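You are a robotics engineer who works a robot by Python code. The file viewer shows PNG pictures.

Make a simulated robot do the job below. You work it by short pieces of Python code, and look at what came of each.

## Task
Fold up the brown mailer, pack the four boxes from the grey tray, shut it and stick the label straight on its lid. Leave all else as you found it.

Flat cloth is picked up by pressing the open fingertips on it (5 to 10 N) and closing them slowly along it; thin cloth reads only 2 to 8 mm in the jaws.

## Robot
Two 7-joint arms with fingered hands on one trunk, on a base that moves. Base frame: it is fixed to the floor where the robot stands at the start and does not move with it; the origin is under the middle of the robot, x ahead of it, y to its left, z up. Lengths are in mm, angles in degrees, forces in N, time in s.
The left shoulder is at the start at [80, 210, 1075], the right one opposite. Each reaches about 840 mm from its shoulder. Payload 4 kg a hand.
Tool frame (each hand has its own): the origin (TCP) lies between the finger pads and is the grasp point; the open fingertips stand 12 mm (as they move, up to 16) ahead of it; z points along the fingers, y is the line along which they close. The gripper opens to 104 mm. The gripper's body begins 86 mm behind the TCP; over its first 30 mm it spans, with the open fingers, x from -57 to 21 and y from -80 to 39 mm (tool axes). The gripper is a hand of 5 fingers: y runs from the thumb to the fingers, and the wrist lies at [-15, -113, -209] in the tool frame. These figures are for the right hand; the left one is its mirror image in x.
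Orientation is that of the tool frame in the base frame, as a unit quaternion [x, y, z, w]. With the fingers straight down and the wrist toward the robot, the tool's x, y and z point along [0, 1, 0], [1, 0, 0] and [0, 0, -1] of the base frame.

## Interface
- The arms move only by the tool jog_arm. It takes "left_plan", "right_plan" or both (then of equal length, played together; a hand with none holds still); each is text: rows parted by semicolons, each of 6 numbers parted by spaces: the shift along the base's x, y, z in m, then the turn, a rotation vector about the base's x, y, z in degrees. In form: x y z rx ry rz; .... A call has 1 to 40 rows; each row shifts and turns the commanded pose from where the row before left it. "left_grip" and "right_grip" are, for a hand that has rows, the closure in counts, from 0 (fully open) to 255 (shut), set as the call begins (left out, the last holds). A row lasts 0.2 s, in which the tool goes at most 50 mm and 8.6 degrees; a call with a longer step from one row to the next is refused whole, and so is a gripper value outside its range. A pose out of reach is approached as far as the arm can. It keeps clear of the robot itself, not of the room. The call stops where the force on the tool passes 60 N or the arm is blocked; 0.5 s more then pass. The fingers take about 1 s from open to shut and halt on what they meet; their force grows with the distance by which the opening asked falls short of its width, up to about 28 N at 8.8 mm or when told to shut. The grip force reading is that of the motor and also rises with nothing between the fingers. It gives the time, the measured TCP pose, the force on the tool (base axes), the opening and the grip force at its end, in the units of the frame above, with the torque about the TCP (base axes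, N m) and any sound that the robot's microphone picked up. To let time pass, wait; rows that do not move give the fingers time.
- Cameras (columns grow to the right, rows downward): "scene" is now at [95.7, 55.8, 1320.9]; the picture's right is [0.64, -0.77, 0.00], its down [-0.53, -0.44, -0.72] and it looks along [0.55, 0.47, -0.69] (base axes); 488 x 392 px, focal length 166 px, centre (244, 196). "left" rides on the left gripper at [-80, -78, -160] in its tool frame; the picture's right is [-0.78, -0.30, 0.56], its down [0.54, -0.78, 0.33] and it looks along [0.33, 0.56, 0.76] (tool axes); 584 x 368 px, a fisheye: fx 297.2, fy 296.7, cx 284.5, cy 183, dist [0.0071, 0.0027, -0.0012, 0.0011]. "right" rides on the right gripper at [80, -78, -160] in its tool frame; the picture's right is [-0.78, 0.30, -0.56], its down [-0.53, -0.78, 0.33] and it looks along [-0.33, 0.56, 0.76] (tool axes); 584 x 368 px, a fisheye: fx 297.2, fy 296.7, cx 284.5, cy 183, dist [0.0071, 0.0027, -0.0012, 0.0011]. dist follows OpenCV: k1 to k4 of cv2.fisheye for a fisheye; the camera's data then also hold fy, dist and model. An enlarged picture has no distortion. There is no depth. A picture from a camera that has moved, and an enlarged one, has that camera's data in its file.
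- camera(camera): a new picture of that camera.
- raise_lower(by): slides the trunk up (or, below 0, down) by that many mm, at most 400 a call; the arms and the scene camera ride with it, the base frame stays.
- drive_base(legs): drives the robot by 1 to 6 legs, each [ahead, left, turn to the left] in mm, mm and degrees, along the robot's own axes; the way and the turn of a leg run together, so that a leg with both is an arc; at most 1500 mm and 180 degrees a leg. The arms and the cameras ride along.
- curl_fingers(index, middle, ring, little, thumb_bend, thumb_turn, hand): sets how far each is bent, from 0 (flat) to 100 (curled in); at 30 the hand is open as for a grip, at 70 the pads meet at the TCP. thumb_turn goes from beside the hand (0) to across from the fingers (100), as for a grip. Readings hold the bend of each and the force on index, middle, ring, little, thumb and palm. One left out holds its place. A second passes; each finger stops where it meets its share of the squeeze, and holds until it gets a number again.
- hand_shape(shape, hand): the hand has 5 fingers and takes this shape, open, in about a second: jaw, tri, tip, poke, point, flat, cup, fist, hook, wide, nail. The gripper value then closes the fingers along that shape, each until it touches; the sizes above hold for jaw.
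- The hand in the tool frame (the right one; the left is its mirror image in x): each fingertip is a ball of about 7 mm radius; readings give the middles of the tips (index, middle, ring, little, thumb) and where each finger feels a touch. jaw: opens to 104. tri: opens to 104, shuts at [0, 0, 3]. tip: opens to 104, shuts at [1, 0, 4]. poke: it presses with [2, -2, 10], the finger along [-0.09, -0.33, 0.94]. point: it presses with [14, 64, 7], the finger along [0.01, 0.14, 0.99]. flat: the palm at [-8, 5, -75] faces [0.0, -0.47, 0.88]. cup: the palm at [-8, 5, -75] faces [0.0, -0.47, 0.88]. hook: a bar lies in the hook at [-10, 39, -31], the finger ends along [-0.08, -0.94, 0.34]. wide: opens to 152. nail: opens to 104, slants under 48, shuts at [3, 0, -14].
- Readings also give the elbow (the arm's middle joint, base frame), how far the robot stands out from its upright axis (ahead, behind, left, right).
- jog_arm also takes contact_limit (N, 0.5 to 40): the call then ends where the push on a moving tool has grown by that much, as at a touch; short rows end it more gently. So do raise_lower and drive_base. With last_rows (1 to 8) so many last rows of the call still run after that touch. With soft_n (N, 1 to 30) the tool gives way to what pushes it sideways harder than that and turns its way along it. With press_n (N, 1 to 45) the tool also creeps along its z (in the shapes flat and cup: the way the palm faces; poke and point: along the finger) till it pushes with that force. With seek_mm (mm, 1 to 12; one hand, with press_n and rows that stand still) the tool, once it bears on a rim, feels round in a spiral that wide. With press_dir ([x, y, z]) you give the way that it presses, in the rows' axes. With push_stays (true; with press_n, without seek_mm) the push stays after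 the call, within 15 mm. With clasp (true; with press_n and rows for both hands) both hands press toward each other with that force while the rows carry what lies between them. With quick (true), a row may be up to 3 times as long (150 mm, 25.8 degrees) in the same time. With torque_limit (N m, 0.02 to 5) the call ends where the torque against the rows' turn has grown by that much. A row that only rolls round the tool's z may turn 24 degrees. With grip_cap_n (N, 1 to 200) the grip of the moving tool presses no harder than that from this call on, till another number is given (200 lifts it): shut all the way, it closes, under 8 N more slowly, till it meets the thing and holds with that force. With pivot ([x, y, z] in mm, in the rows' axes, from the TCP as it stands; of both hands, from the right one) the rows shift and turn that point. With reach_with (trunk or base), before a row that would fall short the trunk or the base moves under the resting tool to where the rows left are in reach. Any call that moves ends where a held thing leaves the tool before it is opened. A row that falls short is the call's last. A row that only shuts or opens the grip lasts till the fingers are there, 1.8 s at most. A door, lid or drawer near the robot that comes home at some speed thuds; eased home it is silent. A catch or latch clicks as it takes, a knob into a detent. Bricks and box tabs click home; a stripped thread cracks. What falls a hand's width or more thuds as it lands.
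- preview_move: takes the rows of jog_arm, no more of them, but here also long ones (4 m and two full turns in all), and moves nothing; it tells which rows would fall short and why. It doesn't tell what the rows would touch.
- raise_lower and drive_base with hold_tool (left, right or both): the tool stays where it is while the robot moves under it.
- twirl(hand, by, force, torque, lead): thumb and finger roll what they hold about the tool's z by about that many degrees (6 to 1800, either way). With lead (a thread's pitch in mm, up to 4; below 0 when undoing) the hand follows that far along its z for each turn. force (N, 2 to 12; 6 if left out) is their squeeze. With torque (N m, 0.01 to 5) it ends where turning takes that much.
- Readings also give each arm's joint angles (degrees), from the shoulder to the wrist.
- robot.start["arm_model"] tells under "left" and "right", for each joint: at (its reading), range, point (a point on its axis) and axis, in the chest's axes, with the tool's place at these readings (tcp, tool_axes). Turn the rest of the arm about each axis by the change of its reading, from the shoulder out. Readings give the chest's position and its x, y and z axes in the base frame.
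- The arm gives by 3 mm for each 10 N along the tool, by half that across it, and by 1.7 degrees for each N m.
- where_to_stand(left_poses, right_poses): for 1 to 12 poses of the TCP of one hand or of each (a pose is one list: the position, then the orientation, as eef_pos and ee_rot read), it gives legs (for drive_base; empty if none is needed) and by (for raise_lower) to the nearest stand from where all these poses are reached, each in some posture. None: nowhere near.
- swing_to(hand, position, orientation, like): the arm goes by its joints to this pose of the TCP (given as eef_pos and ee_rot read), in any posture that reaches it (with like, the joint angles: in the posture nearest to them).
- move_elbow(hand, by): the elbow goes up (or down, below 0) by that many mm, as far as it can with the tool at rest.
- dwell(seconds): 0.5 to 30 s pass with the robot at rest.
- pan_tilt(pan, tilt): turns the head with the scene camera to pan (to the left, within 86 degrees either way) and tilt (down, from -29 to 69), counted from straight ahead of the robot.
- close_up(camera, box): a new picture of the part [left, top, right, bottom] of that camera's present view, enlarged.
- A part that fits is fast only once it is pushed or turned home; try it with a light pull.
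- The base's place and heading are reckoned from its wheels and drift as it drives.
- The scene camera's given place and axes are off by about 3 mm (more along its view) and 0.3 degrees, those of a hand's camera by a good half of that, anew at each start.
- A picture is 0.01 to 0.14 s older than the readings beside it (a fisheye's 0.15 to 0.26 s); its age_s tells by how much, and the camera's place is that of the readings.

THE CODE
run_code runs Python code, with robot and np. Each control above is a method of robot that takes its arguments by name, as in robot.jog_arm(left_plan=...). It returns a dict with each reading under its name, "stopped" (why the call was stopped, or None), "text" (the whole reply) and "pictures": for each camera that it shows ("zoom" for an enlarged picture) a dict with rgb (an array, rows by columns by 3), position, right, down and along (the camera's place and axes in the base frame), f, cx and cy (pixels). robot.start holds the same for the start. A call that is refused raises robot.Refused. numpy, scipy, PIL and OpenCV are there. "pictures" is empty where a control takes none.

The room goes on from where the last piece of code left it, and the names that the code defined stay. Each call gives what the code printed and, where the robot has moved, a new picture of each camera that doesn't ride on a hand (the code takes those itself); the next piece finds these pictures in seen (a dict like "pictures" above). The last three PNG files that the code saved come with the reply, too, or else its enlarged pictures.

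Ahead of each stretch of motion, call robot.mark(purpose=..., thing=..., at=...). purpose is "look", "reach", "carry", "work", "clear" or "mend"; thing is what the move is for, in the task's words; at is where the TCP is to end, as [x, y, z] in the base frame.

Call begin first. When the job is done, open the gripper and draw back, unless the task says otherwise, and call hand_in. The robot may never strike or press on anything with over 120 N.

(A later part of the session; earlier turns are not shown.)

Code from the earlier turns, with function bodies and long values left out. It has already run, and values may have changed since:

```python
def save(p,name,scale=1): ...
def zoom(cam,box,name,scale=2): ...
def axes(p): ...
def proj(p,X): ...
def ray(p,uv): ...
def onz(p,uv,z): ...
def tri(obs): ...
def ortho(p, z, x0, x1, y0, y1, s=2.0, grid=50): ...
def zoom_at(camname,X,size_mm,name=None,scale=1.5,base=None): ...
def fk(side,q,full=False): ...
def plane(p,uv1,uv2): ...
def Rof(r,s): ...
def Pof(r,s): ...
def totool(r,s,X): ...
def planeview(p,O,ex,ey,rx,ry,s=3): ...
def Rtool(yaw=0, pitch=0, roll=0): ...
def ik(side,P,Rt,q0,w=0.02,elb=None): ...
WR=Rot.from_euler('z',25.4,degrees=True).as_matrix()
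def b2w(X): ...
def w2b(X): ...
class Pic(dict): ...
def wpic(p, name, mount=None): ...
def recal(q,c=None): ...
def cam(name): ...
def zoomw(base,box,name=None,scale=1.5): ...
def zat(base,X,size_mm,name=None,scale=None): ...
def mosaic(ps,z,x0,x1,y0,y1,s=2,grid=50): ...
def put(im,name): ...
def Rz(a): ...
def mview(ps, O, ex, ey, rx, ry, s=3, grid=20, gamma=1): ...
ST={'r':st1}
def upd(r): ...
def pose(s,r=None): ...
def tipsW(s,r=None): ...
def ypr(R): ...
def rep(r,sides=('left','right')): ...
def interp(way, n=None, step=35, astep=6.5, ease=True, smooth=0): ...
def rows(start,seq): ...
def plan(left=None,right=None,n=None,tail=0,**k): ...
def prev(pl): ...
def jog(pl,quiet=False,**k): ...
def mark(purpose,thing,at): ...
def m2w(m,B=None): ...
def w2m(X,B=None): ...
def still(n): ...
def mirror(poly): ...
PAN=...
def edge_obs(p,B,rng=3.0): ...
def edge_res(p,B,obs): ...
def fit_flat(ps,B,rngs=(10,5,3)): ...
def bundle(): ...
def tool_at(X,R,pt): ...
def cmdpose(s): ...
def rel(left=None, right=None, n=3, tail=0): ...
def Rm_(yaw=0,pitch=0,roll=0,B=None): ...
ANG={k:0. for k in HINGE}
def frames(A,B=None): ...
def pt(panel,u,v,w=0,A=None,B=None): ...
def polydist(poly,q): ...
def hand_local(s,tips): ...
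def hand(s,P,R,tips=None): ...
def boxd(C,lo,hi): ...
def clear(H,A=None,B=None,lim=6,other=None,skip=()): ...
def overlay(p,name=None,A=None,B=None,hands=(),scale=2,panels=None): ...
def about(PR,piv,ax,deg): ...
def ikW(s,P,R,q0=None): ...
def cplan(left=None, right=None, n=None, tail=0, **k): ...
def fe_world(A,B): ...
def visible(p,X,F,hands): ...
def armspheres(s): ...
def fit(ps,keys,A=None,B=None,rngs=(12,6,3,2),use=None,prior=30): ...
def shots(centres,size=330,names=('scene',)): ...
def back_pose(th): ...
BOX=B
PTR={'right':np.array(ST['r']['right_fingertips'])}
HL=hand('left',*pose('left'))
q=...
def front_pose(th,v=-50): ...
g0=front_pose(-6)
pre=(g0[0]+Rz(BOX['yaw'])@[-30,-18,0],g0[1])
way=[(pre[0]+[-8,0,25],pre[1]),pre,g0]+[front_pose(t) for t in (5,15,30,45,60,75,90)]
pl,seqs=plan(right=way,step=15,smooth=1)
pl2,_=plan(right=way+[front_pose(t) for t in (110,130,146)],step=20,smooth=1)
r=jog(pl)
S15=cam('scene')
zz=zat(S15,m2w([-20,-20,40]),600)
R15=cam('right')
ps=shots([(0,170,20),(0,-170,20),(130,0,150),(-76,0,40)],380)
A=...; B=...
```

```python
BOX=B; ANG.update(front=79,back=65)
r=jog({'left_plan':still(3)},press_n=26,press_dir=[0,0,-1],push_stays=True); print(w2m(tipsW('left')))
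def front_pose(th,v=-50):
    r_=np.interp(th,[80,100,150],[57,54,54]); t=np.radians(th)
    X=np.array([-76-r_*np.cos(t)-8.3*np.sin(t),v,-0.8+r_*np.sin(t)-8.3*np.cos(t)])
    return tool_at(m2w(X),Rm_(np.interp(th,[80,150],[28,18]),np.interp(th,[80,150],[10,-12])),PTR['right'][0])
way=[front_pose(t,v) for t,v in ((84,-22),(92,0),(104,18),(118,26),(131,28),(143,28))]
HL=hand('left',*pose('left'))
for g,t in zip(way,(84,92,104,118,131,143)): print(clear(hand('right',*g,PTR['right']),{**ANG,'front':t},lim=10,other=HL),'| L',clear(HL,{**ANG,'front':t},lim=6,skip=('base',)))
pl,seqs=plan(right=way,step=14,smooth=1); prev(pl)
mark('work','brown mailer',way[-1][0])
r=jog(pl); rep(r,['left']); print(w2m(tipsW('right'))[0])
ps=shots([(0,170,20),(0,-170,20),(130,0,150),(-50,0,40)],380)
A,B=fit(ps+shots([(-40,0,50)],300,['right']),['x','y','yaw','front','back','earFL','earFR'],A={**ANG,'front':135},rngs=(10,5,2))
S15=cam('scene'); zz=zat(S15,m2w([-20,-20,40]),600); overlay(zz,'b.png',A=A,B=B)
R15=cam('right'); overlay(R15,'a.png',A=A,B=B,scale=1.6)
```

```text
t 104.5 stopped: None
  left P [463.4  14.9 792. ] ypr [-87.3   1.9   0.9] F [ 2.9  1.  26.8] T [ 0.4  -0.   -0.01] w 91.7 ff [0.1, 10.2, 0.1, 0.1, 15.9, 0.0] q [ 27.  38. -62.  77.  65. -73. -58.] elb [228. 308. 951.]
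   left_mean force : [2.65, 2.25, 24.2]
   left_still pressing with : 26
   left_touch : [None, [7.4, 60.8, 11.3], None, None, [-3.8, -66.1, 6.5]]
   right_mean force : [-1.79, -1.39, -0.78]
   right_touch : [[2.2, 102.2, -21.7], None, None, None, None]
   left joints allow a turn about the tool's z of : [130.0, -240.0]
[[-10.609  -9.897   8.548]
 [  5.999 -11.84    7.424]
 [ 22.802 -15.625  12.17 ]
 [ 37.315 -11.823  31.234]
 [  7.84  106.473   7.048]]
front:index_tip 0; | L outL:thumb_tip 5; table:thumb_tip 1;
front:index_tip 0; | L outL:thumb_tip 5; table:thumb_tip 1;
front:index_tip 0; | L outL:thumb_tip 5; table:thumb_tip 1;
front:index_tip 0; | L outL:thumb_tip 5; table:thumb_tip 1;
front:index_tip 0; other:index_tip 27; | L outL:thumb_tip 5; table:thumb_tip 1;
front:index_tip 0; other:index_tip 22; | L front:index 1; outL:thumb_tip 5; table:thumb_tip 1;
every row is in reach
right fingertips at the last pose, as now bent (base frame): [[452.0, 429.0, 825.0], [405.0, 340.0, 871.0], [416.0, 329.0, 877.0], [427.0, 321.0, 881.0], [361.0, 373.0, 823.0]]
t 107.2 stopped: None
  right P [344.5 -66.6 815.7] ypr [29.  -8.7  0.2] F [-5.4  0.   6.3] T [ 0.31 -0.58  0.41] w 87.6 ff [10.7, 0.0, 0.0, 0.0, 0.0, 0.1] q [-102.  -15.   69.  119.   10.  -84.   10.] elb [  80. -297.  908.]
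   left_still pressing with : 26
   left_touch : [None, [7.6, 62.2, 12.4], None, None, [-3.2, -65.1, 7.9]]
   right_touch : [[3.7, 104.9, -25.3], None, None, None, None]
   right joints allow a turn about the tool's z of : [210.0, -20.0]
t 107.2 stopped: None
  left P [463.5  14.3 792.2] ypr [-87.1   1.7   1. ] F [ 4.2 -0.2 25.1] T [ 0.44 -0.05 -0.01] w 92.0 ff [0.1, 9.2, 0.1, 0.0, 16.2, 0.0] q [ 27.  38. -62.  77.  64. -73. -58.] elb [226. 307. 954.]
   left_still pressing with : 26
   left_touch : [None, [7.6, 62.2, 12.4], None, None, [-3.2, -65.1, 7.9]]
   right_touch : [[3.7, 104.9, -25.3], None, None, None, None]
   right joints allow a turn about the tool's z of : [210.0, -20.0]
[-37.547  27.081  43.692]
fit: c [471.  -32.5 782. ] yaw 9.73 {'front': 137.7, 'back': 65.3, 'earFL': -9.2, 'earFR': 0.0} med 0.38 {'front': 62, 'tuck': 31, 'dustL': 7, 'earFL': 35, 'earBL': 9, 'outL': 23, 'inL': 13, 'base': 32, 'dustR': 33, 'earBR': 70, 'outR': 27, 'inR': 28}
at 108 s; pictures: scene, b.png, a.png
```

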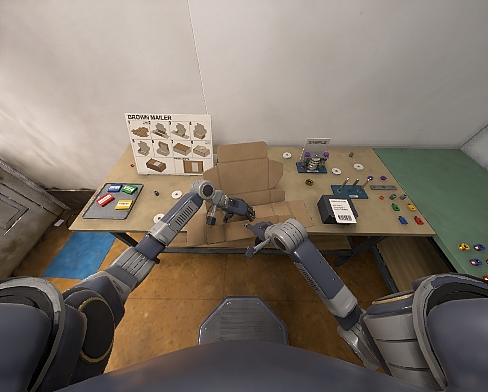

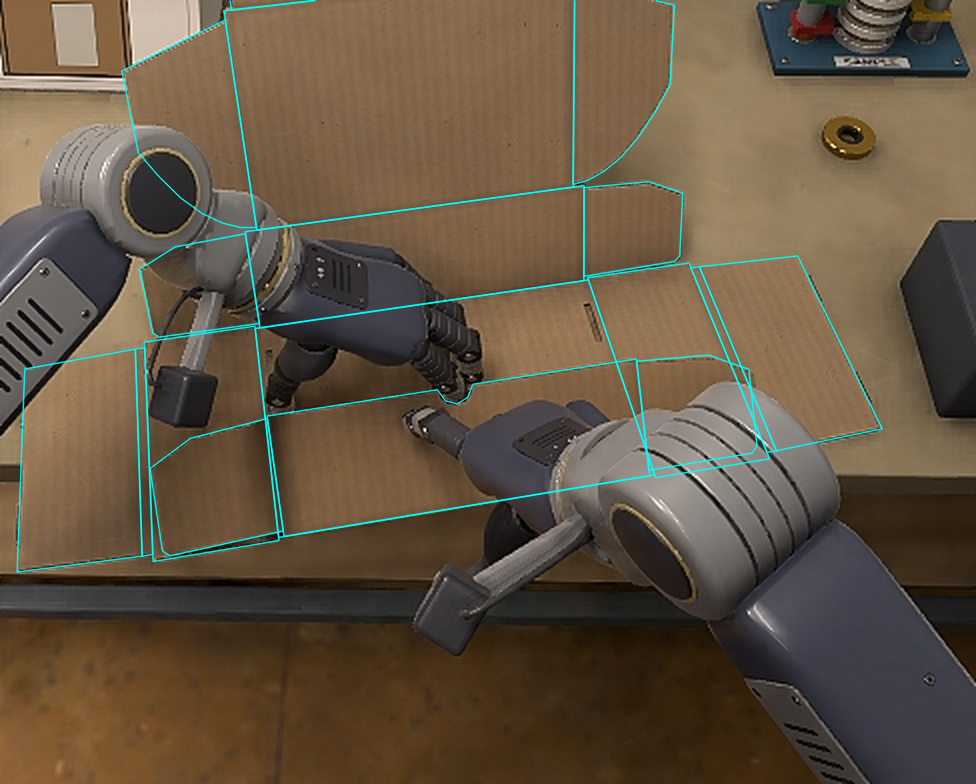

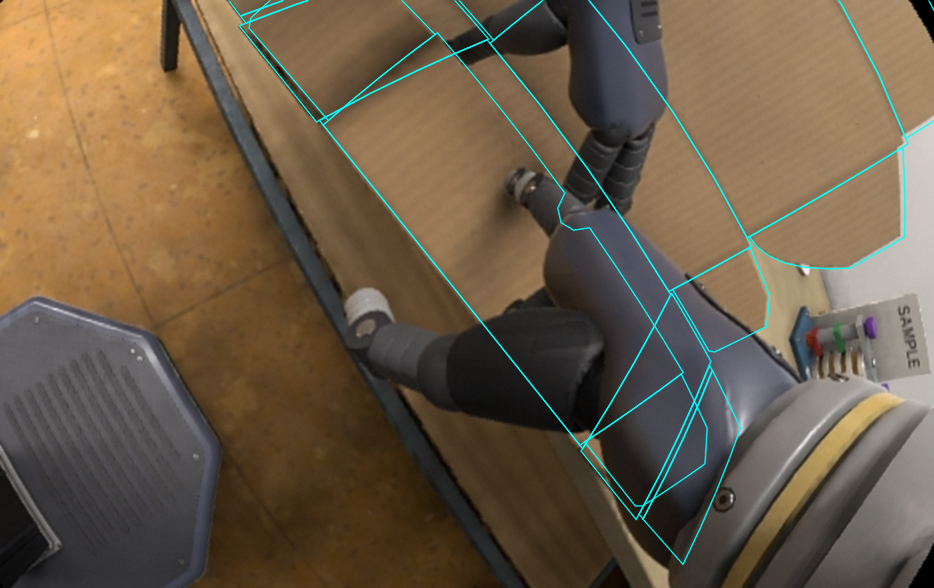

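```python
BOX=B
def ear_pose(ear,phi,s,tips,th0,yaw,pit=-10,rho=53,h=29,dth=8):
    wall='front' if ear[3]=='F' else 'back'; su=-1 if wall=='front' else 1; sv=1 if ear[4]=='L' else -1
    A={**ANG,wall:th0+dth*np.cos(np.radians(phi))*(phi>0),ear:phi}
    X=pt(ear,su*(76+h),sv*(114.7+rho),-8.2,A)
    return tool_at(X,Rm_(yaw,pit),tips[0]),A
gE,_=ear_pose('earFR',-14,'right',PTR['right'],72,55)
way=[front_pose(t,v) for t,v in ((125,26),(100,15),(75,-10))]+[tool_at(m2w([-116,-70,42]),Rm_(35,3),PTR['right'][0]),tool_at(m2w([-116,-135,34]),Rm_(48,-6),PTR['right'][0]),gE]
pl,seqs=cplan(right=way,step=24,smooth=1); prev(pl)
for P,R in seqs['right']: print(np.round(w2m(P+R@PTR['right'][0])),clear(hand('right',P,R,PTR['right']),{**ANG,'front':72},lim=8))
mark('reach','brown mailer',gE[0])
r=jog(pl); print(w2m(tipsW('right'))[0])
ps=shots([(0,170,20),(0,-170,20),(130,0,150),(-76,0,40)],380)
A,B=fit(ps+shots([(-80,-100,50),(-80,60,50)],300,['right','left']),['x','y','yaw','front','back','earFL','earFR'],A={**ANG,'front':75},rngs=(10,5,2))
S15=cam('scene'); zz=zat(S15,m2w([-20,-20,40]),600); overlay(zz,'b.png',A=A,B=B)
R15=cam('right'); overlay(R15,'a.png',A=A,B=B,scale=1.6)
```

```text
every row is in reach
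right fingertips at the last pose, as now bent (base frame): [[502.0, 234.0, 801.0], [521.0, 139.0, 852.0], [536.0, 136.0, 859.0], [550.0, 137.0, 863.0], [467.0, 141.0, 804.0]]
[-40.  29.  41.] front:middle -9;
[-47.  27.  45.] front:middle -3;
[-59.  24.  51.] front:index 1;
[-75.  15.  54.] front:index -4;
[-92.  -0.  51.] front:index_tip -7;
[-101.  -18.   50.] front:index_tip 0;
[-107.  -37.   47.] front:index_tip 6;
[-112.  -56.   44.] 
[-117.  -74.   41.] 
[-120.  -91.   39.] 
[-120. -109.   38.] 
[-117. -127.   36.] 
[-114. -143.   32.] 
[-110. -155.   26.] 
[-106. -162.   22.] 
[-105. -164.   20.] 
t 114.1 stopped: None
  right P [ 364.4 -308.   792.4] ypr [63.1 -9.9 -0.4] F [0.  0.1 0.7] T [ 0.02 -0.03  0.  ] w 85.9 ff [0.0, 0.0, 0.0, 0.1, 0.0, 0.0] q [-90. -60.  75.  99.  80. -64. -55.] elb [  58. -470. 1052.]
   left_still pressing with : 26
   left_touch : [None, [8.5, 61.6, 12.4], None, None, [-3.6, -64.5, 6.9]]
   right joints allow a turn about the tool's z of : [290.0, -40.0]
[-102.224 -166.637   18.849]
fit: c [470.4 -32.8 782. ] yaw 9.67 {'front': 78.9, 'back': 63.9, 'earFL': -1.5, 'earFR': -1.0} med 0.60 {'front': 120, 'tuck': 37, 'dustL': 7, 'earFL': 62, 'earBL': 30, 'outL': 40, 'inL': 20, 'base': 144, 'dustR': 54, 'earFR': 104, 'earBR': 106, 'outR': 64, 'inR': 90}
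at 116 s; pictures: scene, b.png, a.png
```

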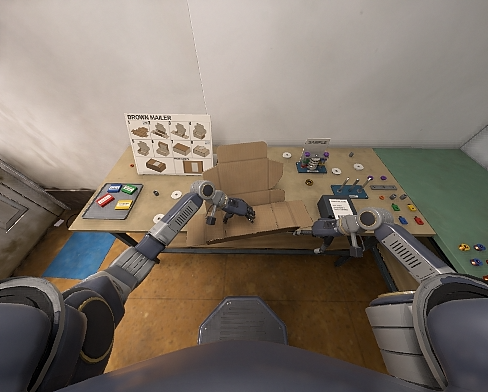

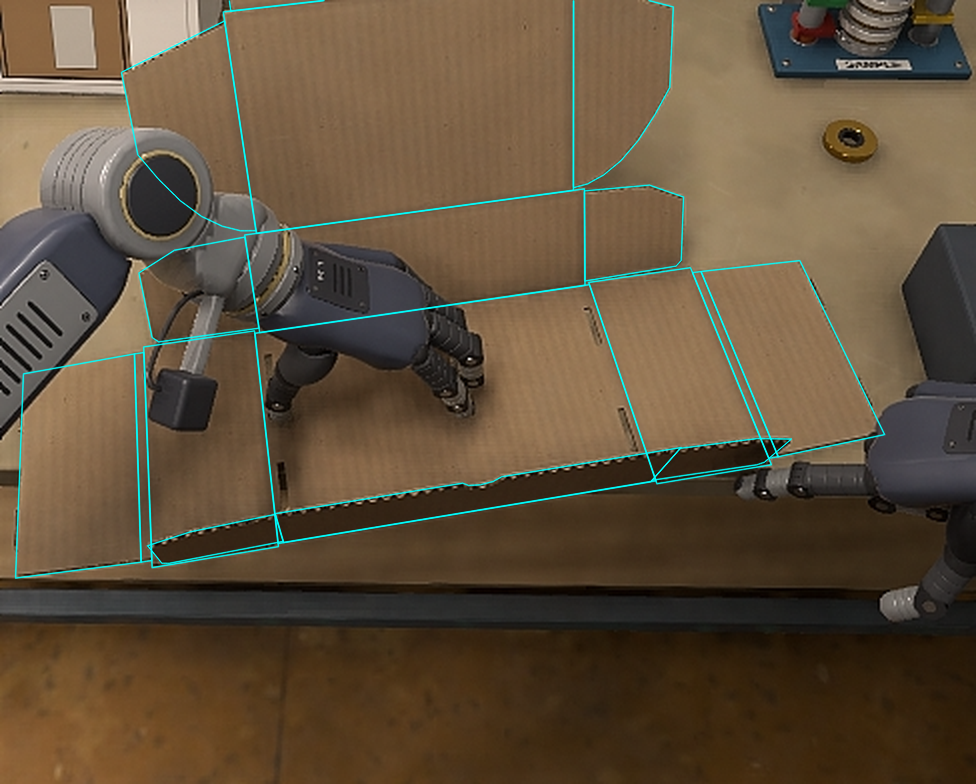

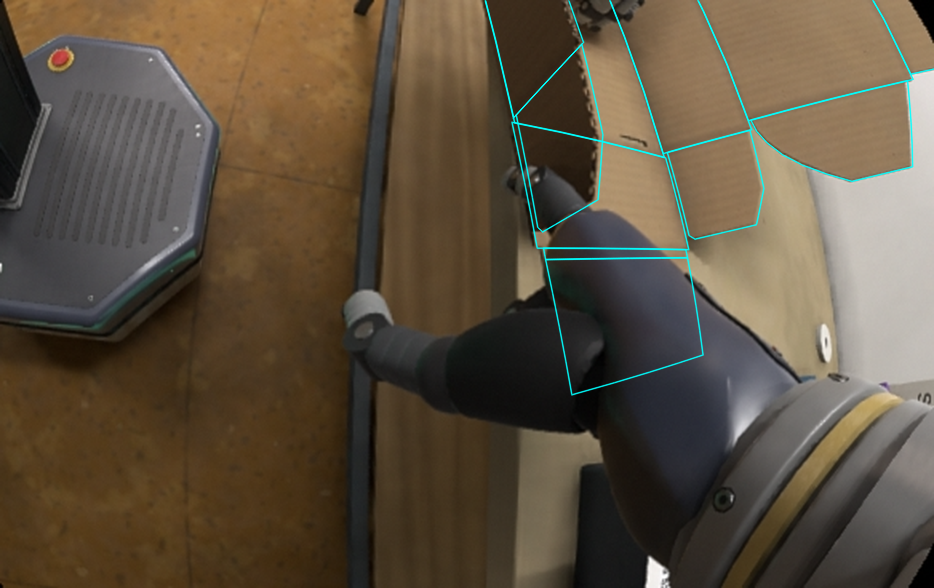

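```python
BOX=B; ANG.update(front=79,back=64)
HL=hand('left',*pose('left'))
def chk(s,way,As,tips=None,other=None,lim=10,doik=True):
    q=None
    for g,A in zip(way,As):
        o=''
        if doik: q,e,er,el=ikW(s,*g,q); o='%s e%.0f'%(np.round(q).astype(int),e)
        T=np.array(ST['r'][s+'_fingertips'] if tips is None else tips)
        print(np.round(w2m(g[0]+g[1]@T[0])).astype(int),o,clear(hand(s,*g,T),A,lim=lim,other=other))
WF=[ear_pose('earFR',p,'right',PTR['right'],79,np.interp(p,[0,60,140],[55,62,78]),np.interp(p,[0,140],[-12,-16])) for p in (0,20,40,60,80,100,120,138)]
chk('right',[w[0] for w in WF],[w[1] for w in WF],PTR['right'],HL,lim=14)
ANG2={**ANG,'earFR':76}
WB=[]
for p in (-14,0,20,40,60,80,100,120,138):
    g,A=ear_pose('earBR',p,'right',PTR['right'],64,np.interp(p,[0,60,140],[84,80,72]),np.interp(p,[0,140],[-14,-18]),h=33); A['earFR']=76; A['earBR']=max(p,0); WB.append((g,A))
print(); chk('right',[w[0] for w in WB],[w[1] for w in WB],PTR['right'],HL,lim=14)
```

```text
[ -90 -168   26] [-93 -45  92  97  67 -83 -58] e0 earFR:index_tip 0;
[ -67 -167   29] [-101  -49   95   92   69  -82  -58] e0 earFR:index_tip 0;
[ -51 -161   30] [-107  -51   96   89   71  -81  -58] e0 earFR:index_tip 0;
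[ -38 -148   33] [-107  -55   94   87   74  -79  -57] e29 earFR:index_tip 0;
[ -31 -132   36] [-107  -58   93   86   76  -78  -57] e57 earFR:index_tip 0;
[ -30 -114   39] [-107  -59   92   86   77  -78  -57] e77 earFR:index_tip 0;
[-35 -95  40] [-107  -59   92   88   77  -79  -57] e90 earFR:index_tip 0;
[-45 -81  39] [-107  -59   92   89   76  -80  -58] e96 earFR:index_tip 0;

[ 109 -164   20] [-107  -66   94   53   93  -75  -82] e284 earBR:index 0;
[  98 -168   25] [-107  -66   94   54   92  -76  -83] e269 earBR:index -8;
[  77 -167   34] [-107  -66   95   58   91  -77  -80] e236 earBR:index -1;
[  61 -161   40] [-107  -66   95   62   90  -78  -77] e212 earBR:index_tip 0;
[  50 -148   45] [-107  -66   94   67   88  -78  -72] e195 earBR:index_tip 0;
[  44 -132   50] [-107  -66   94   71   86  -77  -67] e184 earBR:index_tip 0;
[  44 -114   53] [-107  -66   94   75   85  -77  -61] e183 earBR:index_tip 0;
[ 49 -95  53] [-107  -66   93   77   83  -76  -55] e191 earBR:index_tip 0;
[ 58 -81  49] [-107  -66   92   79   81  -75  -50] e204 earBR:index_tip 0;
at 116 s; pictures: none, as the robot has not moved
```

```python
def tipat(m,yaw,pit,tips,roll=0,i=0): return tool_at(m2w(m),Rm_(yaw,pit,roll),tips[i])
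wayF=[w[0] for w in WF]
pl,seqs=plan(right=wayF,step=14,smooth=1); print(len(seqs['right'])); prev(pl)
# on to the back ear
link=[tipat([-31,-112,42],76,-16,PTR['right']),tipat([-28,-150,44],76,-16,PTR['right']),tipat([30,-196,50],78,-20,PTR['right']),tipat([95,-204,45],84,-18,PTR['right']),tipat([118,-190,36],88,-14,PTR['right'])]
wayB=[w[0] for w in WB]
pl2,s2=plan(right=wayF+link+wayB,step=30,smooth=1); print(len(s2['right'])); prev(pl2)
print(robot.preview_move(**pl2)['text'])
```

```text
15
right hand would fall short: row 8, 9, 10, 11, 12, 13, 14 (row 8: joint 1 at its end (1 is at the shoulder); short by 14.0 mm and 2.0 degrees; another posture of the arm reaches the last pose; with reach_with the robot looks for a place from which the rows are in reach)
right fingertips at the last pose, as now bent (base frame): [[499.0, 337.0, 823.0], [554.0, 262.0, 883.0], [568.0, 267.0, 890.0], [581.0, 273.0, 893.0], [505.0, 238.0, 835.0]]
27
right hand would fall short: row 6, 7, 8, 9, 12, 13, 14, 15, 16, 17, 18 (row 6: joint 1 at its end (1 is at the shoulder); short by 23.0 mm and 3.0 degrees; another posture of the arm reaches the last pose; with reach_with the robot looks for a place from which the rows are in reach)
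right fingertips at the last pose, as now bent (base frame): [[583.0, 396.0, 834.0], [631.0, 318.0, 896.0], [645.0, 322.0, 903.0], [658.0, 327.0, 907.0], [580.0, 296.0, 849.0]]
right hand would fall short: row 6, 7, 8, 9, 12, 13, 14, 15, 16, 17, 18 (row 6: joint 1 at its end (1 is at the shoulder); short by 23.0 mm and 3.0 degrees; another posture of the arm reaches the last pose; with reach_with the robot looks for a place from which the rows are in reach)
right fingertips at the last pose, as now bent (base frame): [[583.0, 396.0, 834.0], [631.0, 318.0, 896.0], [645.0, 322.0, 903.0], [658.0, 327.0, 907.0], [580.0, 296.0, 849.0]]
at 118 s; pictures: scene
```

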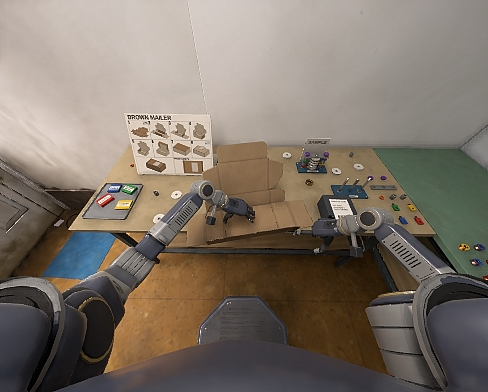

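```python
mark('reach','brown mailer',pose('right')[0])
r=upd(robot.move_elbow(hand='right',by=-150)); rep(r,['right'])
pl,seqs=plan(right=wayF,step=14,smooth=1); prev(pl)
pl2,s2=plan(right=wayF+link+wayB,step=30,smooth=1); prev(pl2)
```

```text
t 120.1 stopped: None
  right P [ 364.8 -307.2  794.3] ypr [63.1 -9.9 -0.4] F [-0.  -0.3  0.1] T [-0.03  0.01 -0.01] w 84.8 ff [0.0, 0.0, 0.1, 0.0, 0.1, 0.1] q [-105.  -16.  130.   99.   41. -104.  -77.] elb [  83. -281.  905.]
   left_still pressing with : 26
   left_touch : [None, [6.9, 62.2, 12.8], None, None, [-4.5, -64.7, 7.4]]
right hand would fall short: row 7, 8, 9, 10, 11, 12, 13, 14 (row 7: joint 1 at its end (1 is at the shoulder); short by 3.0 mm and 0.0 degrees; another posture of the arm reaches the last pose; with reach_with the robot looks for a place from which the rows are in reach)
right fingertips at the last pose, as now bent (base frame): [[499.0, 336.0, 822.0], [554.0, 261.0, 881.0], [569.0, 266.0, 888.0], [581.0, 272.0, 892.0], [505.0, 237.0, 833.0]]
right hand would fall short: row 6, 7, 8, 9, 12, 13, 14, 15, 16, 17, 18 (row 6: joint 1 at its end (1 is at the shoulder); short by 24.0 mm and 4.0 degrees; another posture of the arm reaches the last pose; with reach_with the robot looks for a place from which the rows are in reach)
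right fingertips at the last pose, as now bent (base frame): [[583.0, 395.0, 832.0], [630.0, 318.0, 894.0], [645.0, 321.0, 901.0], [658.0, 327.0, 905.0], [579.0, 296.0, 846.0]]
at 120 s; pictures: scene
```

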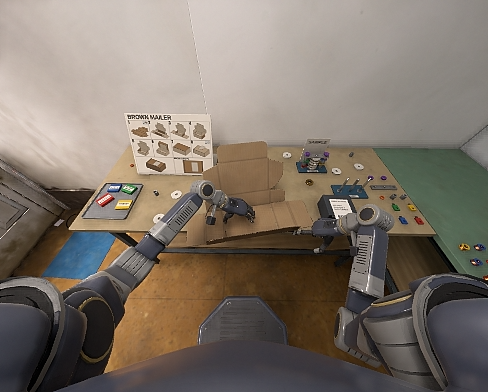

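```python
def short(pl):
    t=robot.preview_move(**pl)['text'].split('\n'); return ' | '.join(x[:150] for x in t if 'fingertips' not in x)
for y0,y1,pit in ((40,45,-16),(35,35,-25),(45,55,-5),(50,60,5),(25,30,-20)):
    W=[ear_pose('earFR',p,'right',PTR['right'],79,np.interp(p,[0,140],[y0,y1]),pit) for p in (-10,0,20,40,60,80,100,120,138)]
    pl,_=plan(right=[w[0] for w in W],step=14,smooth=1); print(y0,y1,pit,short(pl)); print('    ',clear(hand('right',*W[-1][0],PTR['right']),W[-1][1],lim=10))
    pl,_=plan(right=[w[0] for w in W]+link+wayB,step=30,smooth=1); print('    ',short(pl))
def fkW(s,q):
    r=ST['r']; C=b2w(r['chest position']); Rc=WR.T@np.array(r['chest axes']).T; P,R=fk(s,q); return C+Rc@P,Rc@R
q0=np.array(ST['r']['right_joint angles']); P,R=pose('right')
q1,e,er,el=ikW('right',P,R,[50,25,-30,99,60,-100,-65]); print(q1,e,el)
for f in np.linspace(0,1,9):
    g=fkW('right',q0+f*(q1-q0)); print(np.round(w2m(g[0]+g[1]@PTR['right'][0])),clear(hand('right',*g),lim=25))
```

```text
40 45 -16 right hand would fall short: row 12, 13 (row 12: joint 1 at its end (1 is at the shoulder); short by 7.0 mm and 0.0 degrees; another posture of the ar
     earFR:index_tip 0;
     right hand would fall short: row 10, 12, 13, 14, 15, 16, 19, 20, 21, 22, 23, 24 (row 10: joint 1 at its end (1 is at the shoulder); short by 19.0 mm a
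35 35 -25 right hand would fall short: row 11, 12, 13, 14, 15 (row 11: joint 1 at its end (1 is at the shoulder); short by 14.0 mm and 0.0 degrees; another post
     earFR:index_tip 0;
     right hand would fall short: row 10, 11, 12, 15, 16, 17, 18, 19, 22, 23, 24, 25, 26, 27 (row 10: joint 1 at its end (1 is at the shoulder); short by 2
45 55 -5 every row is in reach
     earFR:index_tip 0;
     right hand would fall short: row 11, 12, 13, 14, 16, 17, 18, 19, 20, 21 (row 11: joint 1 at its end (1 is at the shoulder); short by 10.0 mm and 4.0 d
50 60 5 every row is in reach
     earFR:index_tip 0;
     right hand would fall short: row 13, 14, 15, 17, 18, 19, 20, 21, 22, 23 (row 13: joint 1 at its end (1 is at the shoulder); short by 20.0 mm and 6.0 d
25 30 -20 right hand would fall short: row 15, 16 (row 15: joint 1 at its end (1 is at the shoulder); short by 13.0 mm and 1.0 degrees; another posture of the a
     earFR:index_tip 0;
     right hand would fall short: row 12, 13, 15, 16, 17, 18, 19, 20, 23, 24, 25, 26, 27, 28, 29 (row 12: joint 1 at its end (1 is at the shoulder); short 
[  72.92    16.105  -48.371   98.855   40.431 -104.428  -76.475] 9.845568954283847e-14 [  83.613 -283.761  902.408]
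[-103. -168.   20.] earFR:index_tip 15; table:index_tip 23; dispenser:little 24;
[-139. -139.  -10.] 
[-151. -101.  -18.] 
[-140.  -69.   -9.] 
[-115.  -54.   10.] earFR:palm 12;
[-88. -62.  30.] front:index_tip -1; earFR:little -9;
[-72. -88.  42.] front:index -8; earFR:ring -9;
[ -74. -125.   39.] front:index_tip 6; earFR:index -8;
[-100. -166.   20.] earFR:index_tip 12; outR:index_tip 23; table:index_tip 21; dispenser:little 25;
at 122 s; pictures: scene
```

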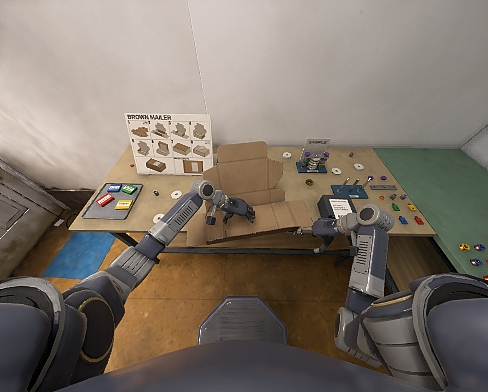

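```python
W=[ear_pose('earFR',p,'right',PTR['right'],79,np.interp(p,[0,140],[50,58]),np.interp(p,[0,140],[-4,0])) for p in (-6,10,30,50,70,90,110,125,139)]
chk('right',[w[0] for w in W],[w[1] for w in W],PTR['right'],HL,lim=12,doik=False)
pl,seqs=plan(right=[w[0] for w in W],step=15,smooth=1); s_=short(pl); print(s_)
assert 'every row' in s_
mark('work','brown mailer',W[-1][0][0])
r=jog(pl); print(w2m(tipsW('right'))[0])
S16=cam('scene'); zz=zat(S16,m2w([-20,-60,40]),450); overlay(zz,'b.png',A=W[-1][1])
L16=cam('left'); overlay(zat(L16,m2w([-40,-90,40]),260),'a.png',A=W[-1][1],scale=1.4)
```

```text
[ -95 -167   25]  earFR:index_tip 0;
[ -76 -168   28]  earFR:index_tip 0;
[ -59 -165   30]  earFR:index_tip 0;
[ -44 -155   32]  earFR:index_tip 0;
[ -34 -141   35]  earFR:index_tip 0;
[ -30 -123   38]  earFR:index_tip 0;
[ -32 -104   40]  earFR:index_tip 0;
[-37 -91  40]  earFR:index_tip 0;
[-45 -80  39]  earFR:index_tip 0;
every row is in reach
t 127.8 stopped: None
  right P [ 410.6 -213.   796.3] ypr [67.5 -0.3 -0.2] F [-0.  -0.8  0.1] T [ 0.08  0.04 -0.07] w 87.2 ff [0.8, 0.0, 0.0, 0.1, 0.1, 0.0] q [-102.  -33.   99.   96.   64.  -81.  -60.] elb [  93. -372.  942.]
   left_still pressing with : 26
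   left_touch : [None, [8.6, 61.8, 11.4], None, None, [-4.5, -66.0, 6.5]]
   right_touch : [[26.0, 100.7, -27.6], None, None, None, None]
   right joints allow a turn about the tool's z of : [280.0, -10.0]
[-53.191 -72.733  43.417]
at 128 s; pictures: scene, b.png, a.png
```

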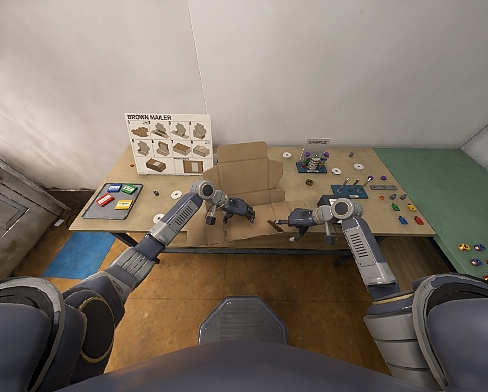

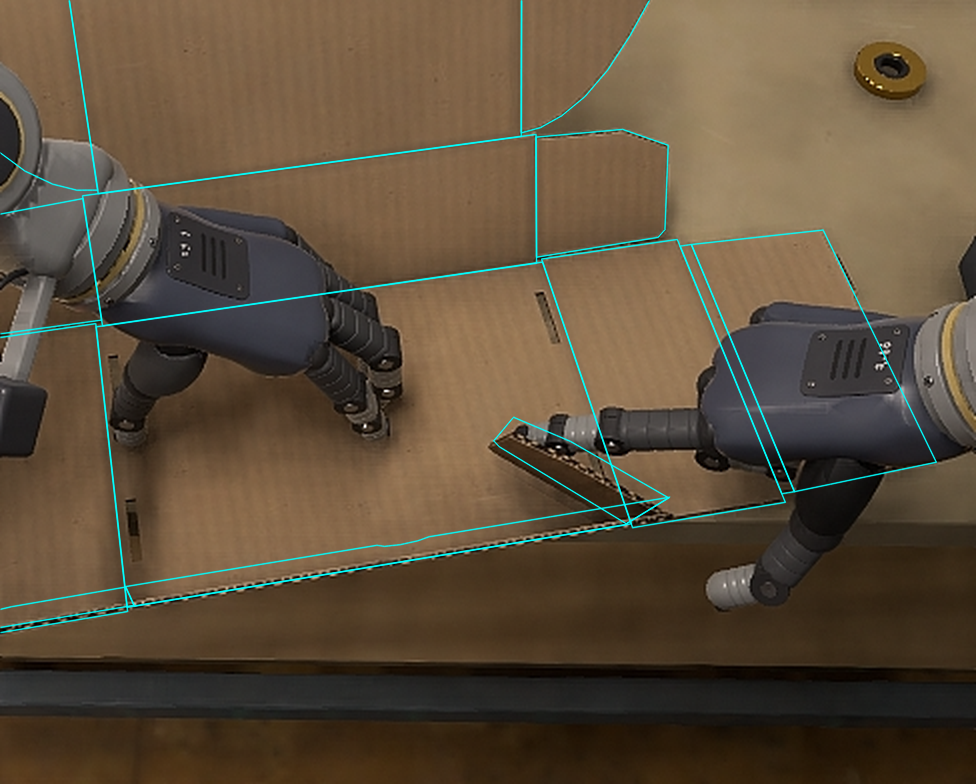

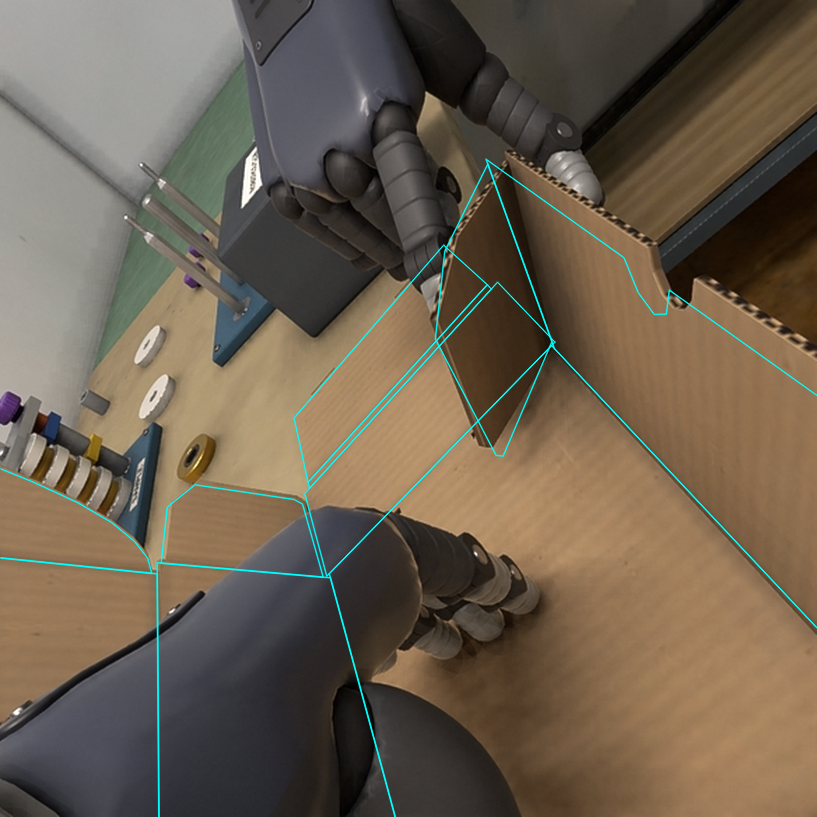

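```python
way=[tipat([-36,-105,42],58,0,PTR['right']),tipat([-34,-150,60],58,-2,PTR['right']),tipat([-40,-200,125],58,-4,PTR['right'])]
pl,seqs=cplan(right=way,step=24,smooth=1); s_=short(pl); print(s_)
mark('clear','brown mailer',way[-1][0])
r=jog(pl); print(r['right_fingertips'][0])
ps=shots([(0,-150,20),(130,0,150),(-76,0,40)],380)
A,B=fit(ps+shots([(-50,-110,50)],300,['right','left']),['x','y','yaw','front','back','earFR'],A={**ANG,'earFR':78},rngs=(12,6,3,2))
S16=cam('scene'); zz=zat(S16,m2w([-20,-60,40]),450); overlay(zz,'b.png',A=A,B=B)
q0=np.array(r['right_joint angles'])
gP=tipat([112,-205,95],82,-14,PTR['right'])
for seed in ([30,45,-30,55,70,-80,-80],[60,55,-60,55,100,-80,-80]):
    q1,e,er,el=ikW('right',*gP,seed); print(q1,e,el)
    for f in np.linspace(0,1,11):
        g=fkW('right',q0+f*(q1-q0)); print('   ',np.round(w2m(g[0]+g[1]@PTR['right'][0])),clear(hand('right',*g),A,lim=25,other=HL))
```

```text
every row is in reach
t 133.0 stopped: None
  right P [ 438.4 -332.8  888.9] ypr [70.6 -2.3 -0.3] F [0.4 0.6 0.2] T [-0.    0.01  0.06] w 85.5 ff [0.0, 0.1, 0.1, 0.0, 0.0, 0.0] q [-106.  -56.  110.   85.   85.  -90.  -67.] elb [ 127. -448. 1017.]
   left_still pressing with : 26
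   left_touch : [None, [7.9, 62.0, 11.7], None, None, [-4.2, -64.5, 6.6]]
   right joints allow a turn about the tool's z of : [110.0, -10.0]
[11.2, 95.9, -24.5]
fit: c [470.6 -32.4 782. ] yaw 9.83 {'front': 65.5, 'back': 65.1, 'earFR': 77.0} med 0.39 {'front': 76, 'tuck': 31, 'dustL': 6, 'earFL': 16, 'earBL': 4, 'outL': 12, 'base': 109, 'dustR': 29, 'earFR': 88, 'earBR': 68, 'outR': 58, 'inR': 51}
[  17.19    80.126  -42.399    3.867   63.856  -89.818 -107.615] 3.979039320256561e-13 [ 353.034 -312.401 1128.824]
    [ -47. -202.  128.] 
    [-123. -169.    6.] table:little 16; dispenser:palm 7;
    [-186.  -76.  -65.] 
    [-213.   44.  -81.] 
    [-202.  153.  -53.] 
    [-164.  226.   -6.] base:wrist 7; front:wrist 7; table:wrist 11;
    [-110.  254.   36.] base:wrist -50; front:wrist -27; earFL:palm -16; outL:palm -15; spL:ring 3; inL:ring 9; table:wrist -49; other:wrist -29;
    [-43. 230.  58.] base:little 9; front:thumb 5; back:wrist 8; lid:wrist 12; earFL:thumb -9; outL:little -5; spL:middle 22; table:little -3; other:wrist -42;
    [ 30. 147.  62.] base:thumb_tip 10; back:little -6; lid:wrist -22; dustR:wrist -23; earBR:wrist 23; table:thumb_tip 12; other:thumb -17;
    [93. -0. 66.] back:middle -1; lid:palm -11; dustR:palm -17; earBR:middle 14;
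    [ 112. -205.   95.] 
[  17.5     80.479  -56.283    3.868   77.686  -89.378 -107.462] 4.1382633578908315e-13 [ 352.504 -317.192 1134.245]
    [ -47. -202.  128.] 
    [-126. -159.    6.] table:little 17; dispenser:palm 13;
    [-191.  -58.  -59.] 
    [-219.   65.  -66.] 
    [-211.  174.  -32.] 
    [-177.  246.   18.] base:wrist 6; front:wrist 6; table:wrist 15;
    [-127.  271.   57.] base:wrist -46; front:wrist -29; earFL:palm -15; outL:palm -17; spL:little -8; inL:little -8; table:wrist -44; other:wrist -26;
    [-62. 247.  72.] base:wrist 16; front:thumb 11; back:wrist 11; lid:wrist 15; earFL:thumb -9; outL:little 6; spL:ring 13; inL:ring 17; table:little 7; other:wrist -44;
    [ 15. 162.  68.] base:thumb_tip 14; back:little 5; lid:wrist -22; dustL:little 21; dustR:wrist -20; earBR:wrist 23; table:thumb_tip 15; other:palm -21;
    [85.  9. 66.] back:middle -6; lid:palm -15; dustR:palm -18; earBR:middle 19; other:index_tip 28;
    [ 112. -205.   95.]
at 134 s; pictures: scene, b.png
```

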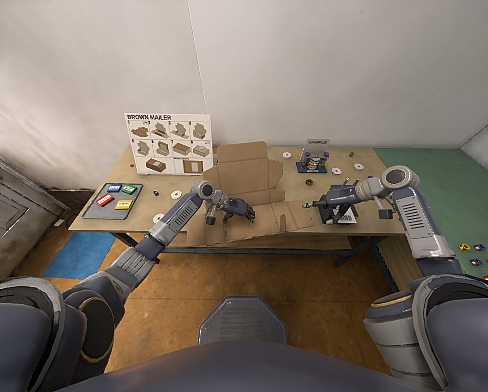

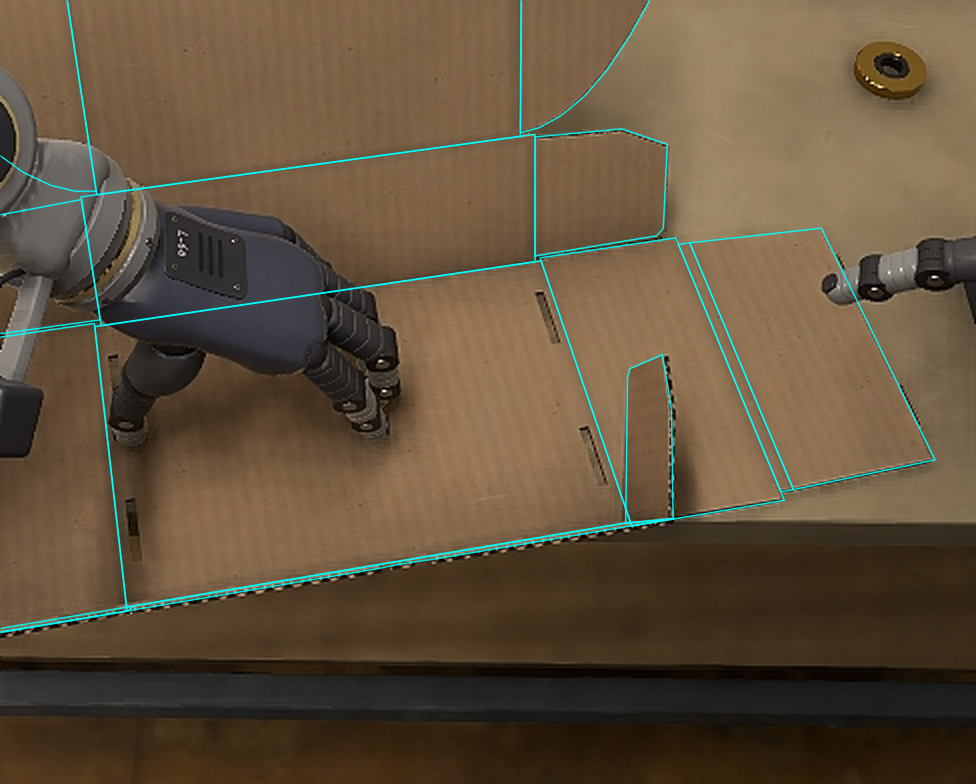

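```python
BOX=B; ANG.update(front=65.5,back=65,earFR=77)
def pclear(H,A,panel):
    R,t=frames(A)[panel]; q=(H[1]-t)@R; return (np.hypot(polydist(PAN[panel],q[:,:2]),q[:,2])-H[2]-0.8).min()
def touch(s,g,A,panel,tips,gap=0):
    n=-frames(A)[panel][0][:,2]; d=45.
    for _ in range(40):
        c=pclear(hand(s,g[0]+n*d,g[1],tips),A,panel)-gap
        if c<0.15: break
        d-=c*0.9
    return (g[0]+n*d,g[1])
WB=[]
for p,rho in ((0,42),(15,42),(30,45),(50,50),(70,53),(90,53),(110,53),(125,53),(139,53)):
    g,A=ear_pose('earBR',p,'right',PTR['right'],66,np.interp(p,[0,140],[62,62]),np.interp(p,[0,60,140],[0,-4,-8]),h=32,rho=rho,dth=12)
    WB.append((touch('right',g,A,'earBR',PTR['right']),A))
chk('right',[w[0] for w in WB],[w[1] for w in WB],PTR['right'],HL,lim=14,doik=False)
print(ikW('right',*WB[0][0],[30,45,-30,55,70,-80,-80]))
g0=WB[0][0]; Rb=Rz(BOX['yaw'])
pre=[(g0[0]+Rb@[-25,-62,35],g0[1]),(g0[0]+Rb@[0,-42,8],g0[1]),(g0[0]+Rb@[5,-5,0],g0[1])]
for nm,via in (('direct',[]),('a',[tipat([10,-140,115],35,-4,PTR['right'])]),('b',[tipat([0,-130,115],25,0,PTR['right']),tipat([60,-170,110],35,0,PTR['right'])]),('c',[tipat([-20,-130,115],20,5,PTR['right']),tipat([50,-150,115],22,5,PTR['right'])]),('d',[tipat([30,-190,100],25,0,PTR['right'])]),('e',[tipat([20,-200,100],15,0,PTR['right']),tipat([80,-220,90],25,0,PTR['right'])])):
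    pl,sq=plan(right=via+pre,step=30,smooth=1); print(nm,len(sq['right']),short(pl))
```

```text
[ 118 -157   15]  earBR:index 0; inR:thumb_tip -8; table:thumb_tip -6;
[  89 -160   29]  earBR:index 0; inR:thumb_tip 8; table:thumb_tip 9;
[  70 -158   34]  earBR:index 0; inR:thumb_tip 14;
[  53 -153   39]  earBR:index_tip 0;
[  43 -140   45]  earBR:index_tip 0;
[  41 -123   50]  earBR:index_tip 0;
[  45 -104   52]  earBR:index_tip 0;
[ 51 -91  51]  earBR:index_tip 0;
[ 59 -80  48]  earFR:thumb_tip 9; earBR:index_tip 0;
(array([ 30.535,  55.285, -44.187,  33.192,  72.705, -76.765, -87.045]), np.float64(1.3923737144427707e-13), np.float64(8.975604032967623e-15), array([ 275.599, -345.828, 1011.991]))
direct 12 right hand would fall short: row 3, 4, 5, 6, 7, 8, 9, 11 (row 3: joint 1, 2 at its end (1 is at the shoulder); short by 31.0 mm and 1.0 degrees; anoth
a 17 right hand would fall short: row 8, 9, 10, 11, 12, 13, 14, 15, 16 (row 8: joint 1, 2 at its end (1 is at the shoulder); short by 8.0 mm and 1.0 degree
b 21 right hand would fall short: row 11, 12, 13, 14, 15, 16, 17, 18, 19, 20 (row 11: joint 1 at its end (1 is at the shoulder); short by 4.0 mm and 0.0 de
c 24 right hand would fall short: row 14, 15, 16, 17, 18, 19, 20, 21, 22, 23 (row 14: joint 1 at its end (1 is at the shoulder); short by 16.0 mm and 4.0 d
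d 19 right hand would fall short: row 11, 12, 13, 14, 15, 16, 17, 18 (row 11: joint 1 at its end (1 is at the shoulder); short by 22.0 mm and 5.0 degrees; 
e 24 right hand would fall short: row 13, 14, 15, 16, 17, 18, 19, 20, 21, 22, 23 (row 13: joint 1 at its end (1 is at the shoulder); short by 12.0 mm and 3
at 136 s; pictures: scene
```

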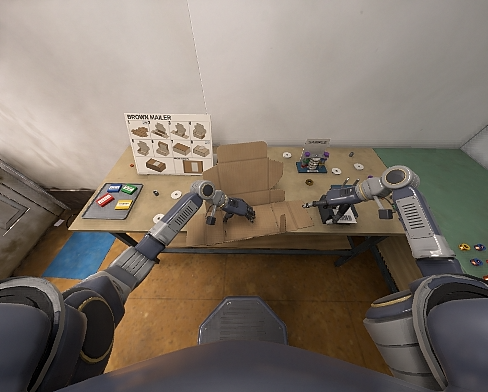

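```python
g1=tipat([-75,-135,115],14,0,PTR['right']); w=g1[0]+g1[1]@[-15,-113,-209]; print(w,np.linalg.norm(w-[78,-210,895]))
pl,seqs=plan(right=[g1],step=30); s_=short(pl); print(s_)
for g in seqs['right']: 
    c=clear(hand('right',*g),lim=15,other=HL)
    if c: print(c)
assert 'every row' in s_
mark('reach','brown mailer',pre[-1][0])
r=jog(pl)
r=upd(robot.move_elbow(hand='right',by=-200)); rep(r,['right'])
for nm,via in (('direct',[]),('d',[tipat([30,-190,100],30,0,PTR['right'])])):
    pl,sq=plan(right=via+pre+[w[0] for w in WB],step=30,smooth=1); print(nm,len(sq['right']),short(pl))
```

```text
[ 238.483 -287.306 1081.2  ] 257.6848188621576
every row is in reach
t 141.1 stopped: None
  right P [ 336.7 -226.9  873.2] ypr [23.9  0.3 -0.4] F [-0.8 -0.3 -0.4] T [-0.01 -0.   -0.01] w 85.7 ff [0.0, 0.0, 0.0, 0.0, 0.0, 0.1] q [-56. -29.  66. 132.  40. -80. -16.] elb [ -22. -324.  936.]
   left_still pressing with : 26
   left_touch : [None, [7.7, 61.5, 11.3], None, None, [-3.7, -64.9, 7.3]]
   right joints allow a turn about the tool's z of : [80.0, -90.0]
t 142.2 stopped: None
  right P [ 337.  -226.5  872.8] ypr [23.5  0.2 -0.3] F [-0.5 -0.3  0.1] T [-0.03  0.01  0.01] w 85.3 ff [0.0, 0.0, 0.1, 0.0, 0.1, 0.1] q [-37. -16.  55. 132.  34. -89. -27.] elb [  -6. -252.  910.]
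   left_still pressing with : 26
   left_touch : [None, [8.4, 61.4, 10.5], None, None, [-4.2, -64.9, 6.9]]
   right hand out of reach, approached as far as the arm can : row 1
direct 23 every row is in reach
d 24 every row is in reach
at 142 s; pictures: scene
```

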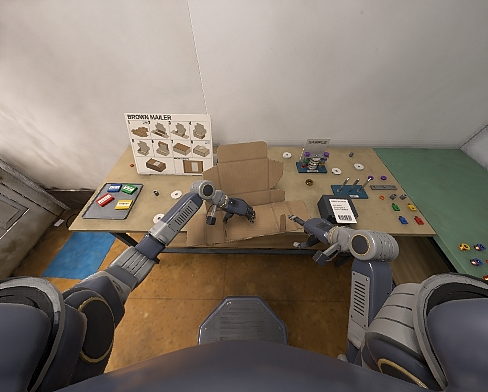

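```python
WB=[]
for p,rho in ((0,42),(15,42),(30,45),(50,50),(70,53),(90,53),(110,53),(125,53),(139,53)):
    g,A=ear_pose('earBR',p,'right',PTR['right'],66,np.interp(p,[0,60,140],[66,64,66]),np.interp(p,[0,60,140],[-10,-8,-10]),h=np.interp(p,[0,50],[42,33]),rho=rho,dth=12)
    WB.append((touch('right',g,A,'earBR',PTR['right']),A))
chk('right',[w[0] for w in WB],[w[1] for w in WB],PTR['right'],HL,lim=16,doik=False)
g0=WB[0][0]
pre=[tipat([10,-200,105],40,-5,PTR['right']),(g0[0]+Rb@[-22,-58,30],g0[1]),(g0[0]+Rb@[4,-36,8],g0[1]),(g0[0]+Rb@[7,-4,0],g0[1])]
pl,sq=plan(right=pre,step=24,smooth=1); print(short(pl))
chk('right',sq['right'],[ANG]*40,PTR['right'],HL,lim=14,doik=False)
```

```text
[ 119 -157   26]  earBR:index 0;
[  89 -159   37]  earBR:index 0;
[  71 -158   38]  earBR:index 0;
[  54 -153   40]  earBR:index_tip 0;
[  43 -140   46]  earBR:index_tip 0;
[  41 -123   51]  earBR:index_tip 0;
[  45 -104   53]  earBR:index_tip 0;
[ 52 -91  52]  earBR:index_tip 0;
[ 60 -80  49]  earBR:index_tip 0;
every row is in reach
[ -72 -136  116]  
[ -68 -141  115]  
[ -60 -150  114]  
[ -50 -161  113]  
[ -38 -173  111]  
[ -25 -183  110]  
[ -12 -192  108]  
[   1 -198  106]  
[  15 -201  104]  
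[  31 -204  100]  
[  47 -207   93]  
[  63 -210   84]  
[  78 -213   74]  
[  90 -214   64]  
[ 101 -214   53]  
[ 118 -202   40]  
[ 124 -186   32]  earBR:index 13;
[ 125 -173   28]  earBR:index 8;
[ 126 -164   27]  earBR:index 5;
[ 126 -161   26]  earBR:index 5;
at 144 s; pictures: scene
```

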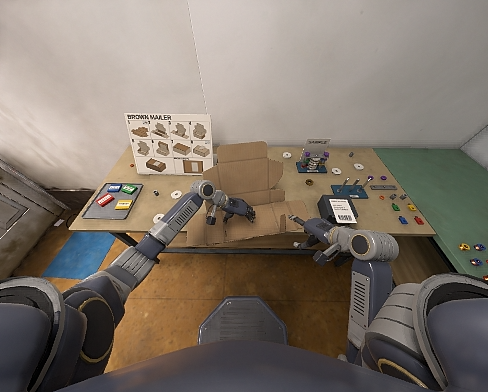

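```python
WB=[]
for p,rho in ((0,42),(15,42),(30,45),(50,50),(70,54),(90,55),(110,55),(125,55),(137,55)):
    g,A=ear_pose('earBR',p,'right',PTR['right'],np.interp(p,[0,40,90],[68,72,76]),np.interp(p,[0,60,140],[66,64,66]),np.interp(p,[0,60,140],[-10,-8,-10]),h=np.interp(p,[0,40,100],[42,38,21]),rho=rho,dth=9)
    WB.append((touch('right',g,A,'earBR',PTR['right']),A))
chk('right',[w[0] for w in WB],[w[1] for w in WB],PTR['right'],HL,lim=12,doik=False)
mark('reach','brown mailer',pre[-1][0])
r=jog(pl); print(w2m(tipsW('right'))[0])
mark('work','brown mailer',WB[-1][0][0])
pl,sq=plan(right=[w[0] for w in WB],step=15,smooth=1); s_=short(pl); print(s_); assert 'every row' in s_
r=jog(pl); print(w2m(tipsW('right'))[0])
S17=cam('scene'); zz=zat(S17,m2w([30,-60,40]),450); overlay(zz,'b.png',A=WB[-1][1])
R17=cam('right'); overlay(R17,'a.png',A=WB[-1][1],scale=1.6)
```

```text
[ 117 -157   28]  earBR:index 0;
[  88 -159   38]  earBR:index 0;
[  69 -158   40]  earBR:index 0;
[  51 -153   40]  earBR:index_tip 0;
[  36 -141   38]  earBR:index_tip 0;
[  28 -123   36]  earBR:index_tip 0;
[  30 -104   35]  earBR:index_tip 0;
[ 36 -90  35]  earBR:index_tip 0;
[ 43 -80  34]  earBR:index_tip 0;
t 148.7 stopped: None
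  right P [ 607.8 -266.7  799.3] ypr [ 75.9 -10.1   0.3] F [-0.4  0.3 -0.2] T [ 0.01 -0.02 -0.02] w 85.9 ff [0.0, 0.0, 0.0, 0.0, 0.0, 0.0] q [  8.  58.  22.  30.   8. -90. -96.] elb [ 322. -238. 1024.]
   left_still pressing with : 26
   left_touch : [None, [8.6, 62.0, 11.0], None, None, [-4.3, -65.9, 5.8]]
   right joints allow a turn about the tool's z of : [180.0, -10.0]
[ 125.021 -159.47    24.63 ]
every row is in reach
t 152.2 stopped: None
  right P [ 513.1 -204.1  809.6] ypr [75.7 -9.6 -0.3] F [ 1. -0.  0.] T [ 0.02 -0.01  0.05] w 90.8 ff [0.5, 0.0, 0.1, 0.0, 0.0, 0.1] q [  -6.   36.   26.   72.   13. -105.  -88.] elb [ 239. -185.  943.]
   left_still pressing with : 26
   left_touch : [None, [7.7, 61.9, 10.2], None, None, [-4.0, -65.1, 6.6]]
   right_touch : [[14.9, 110.0, -35.9], None, None, None, None]
   right joints allow a turn about the tool's z of : [240.0, -110.0]
[ 38.989 -71.334  42.607]
at 153 s; pictures: scene, b.png, a.png
```

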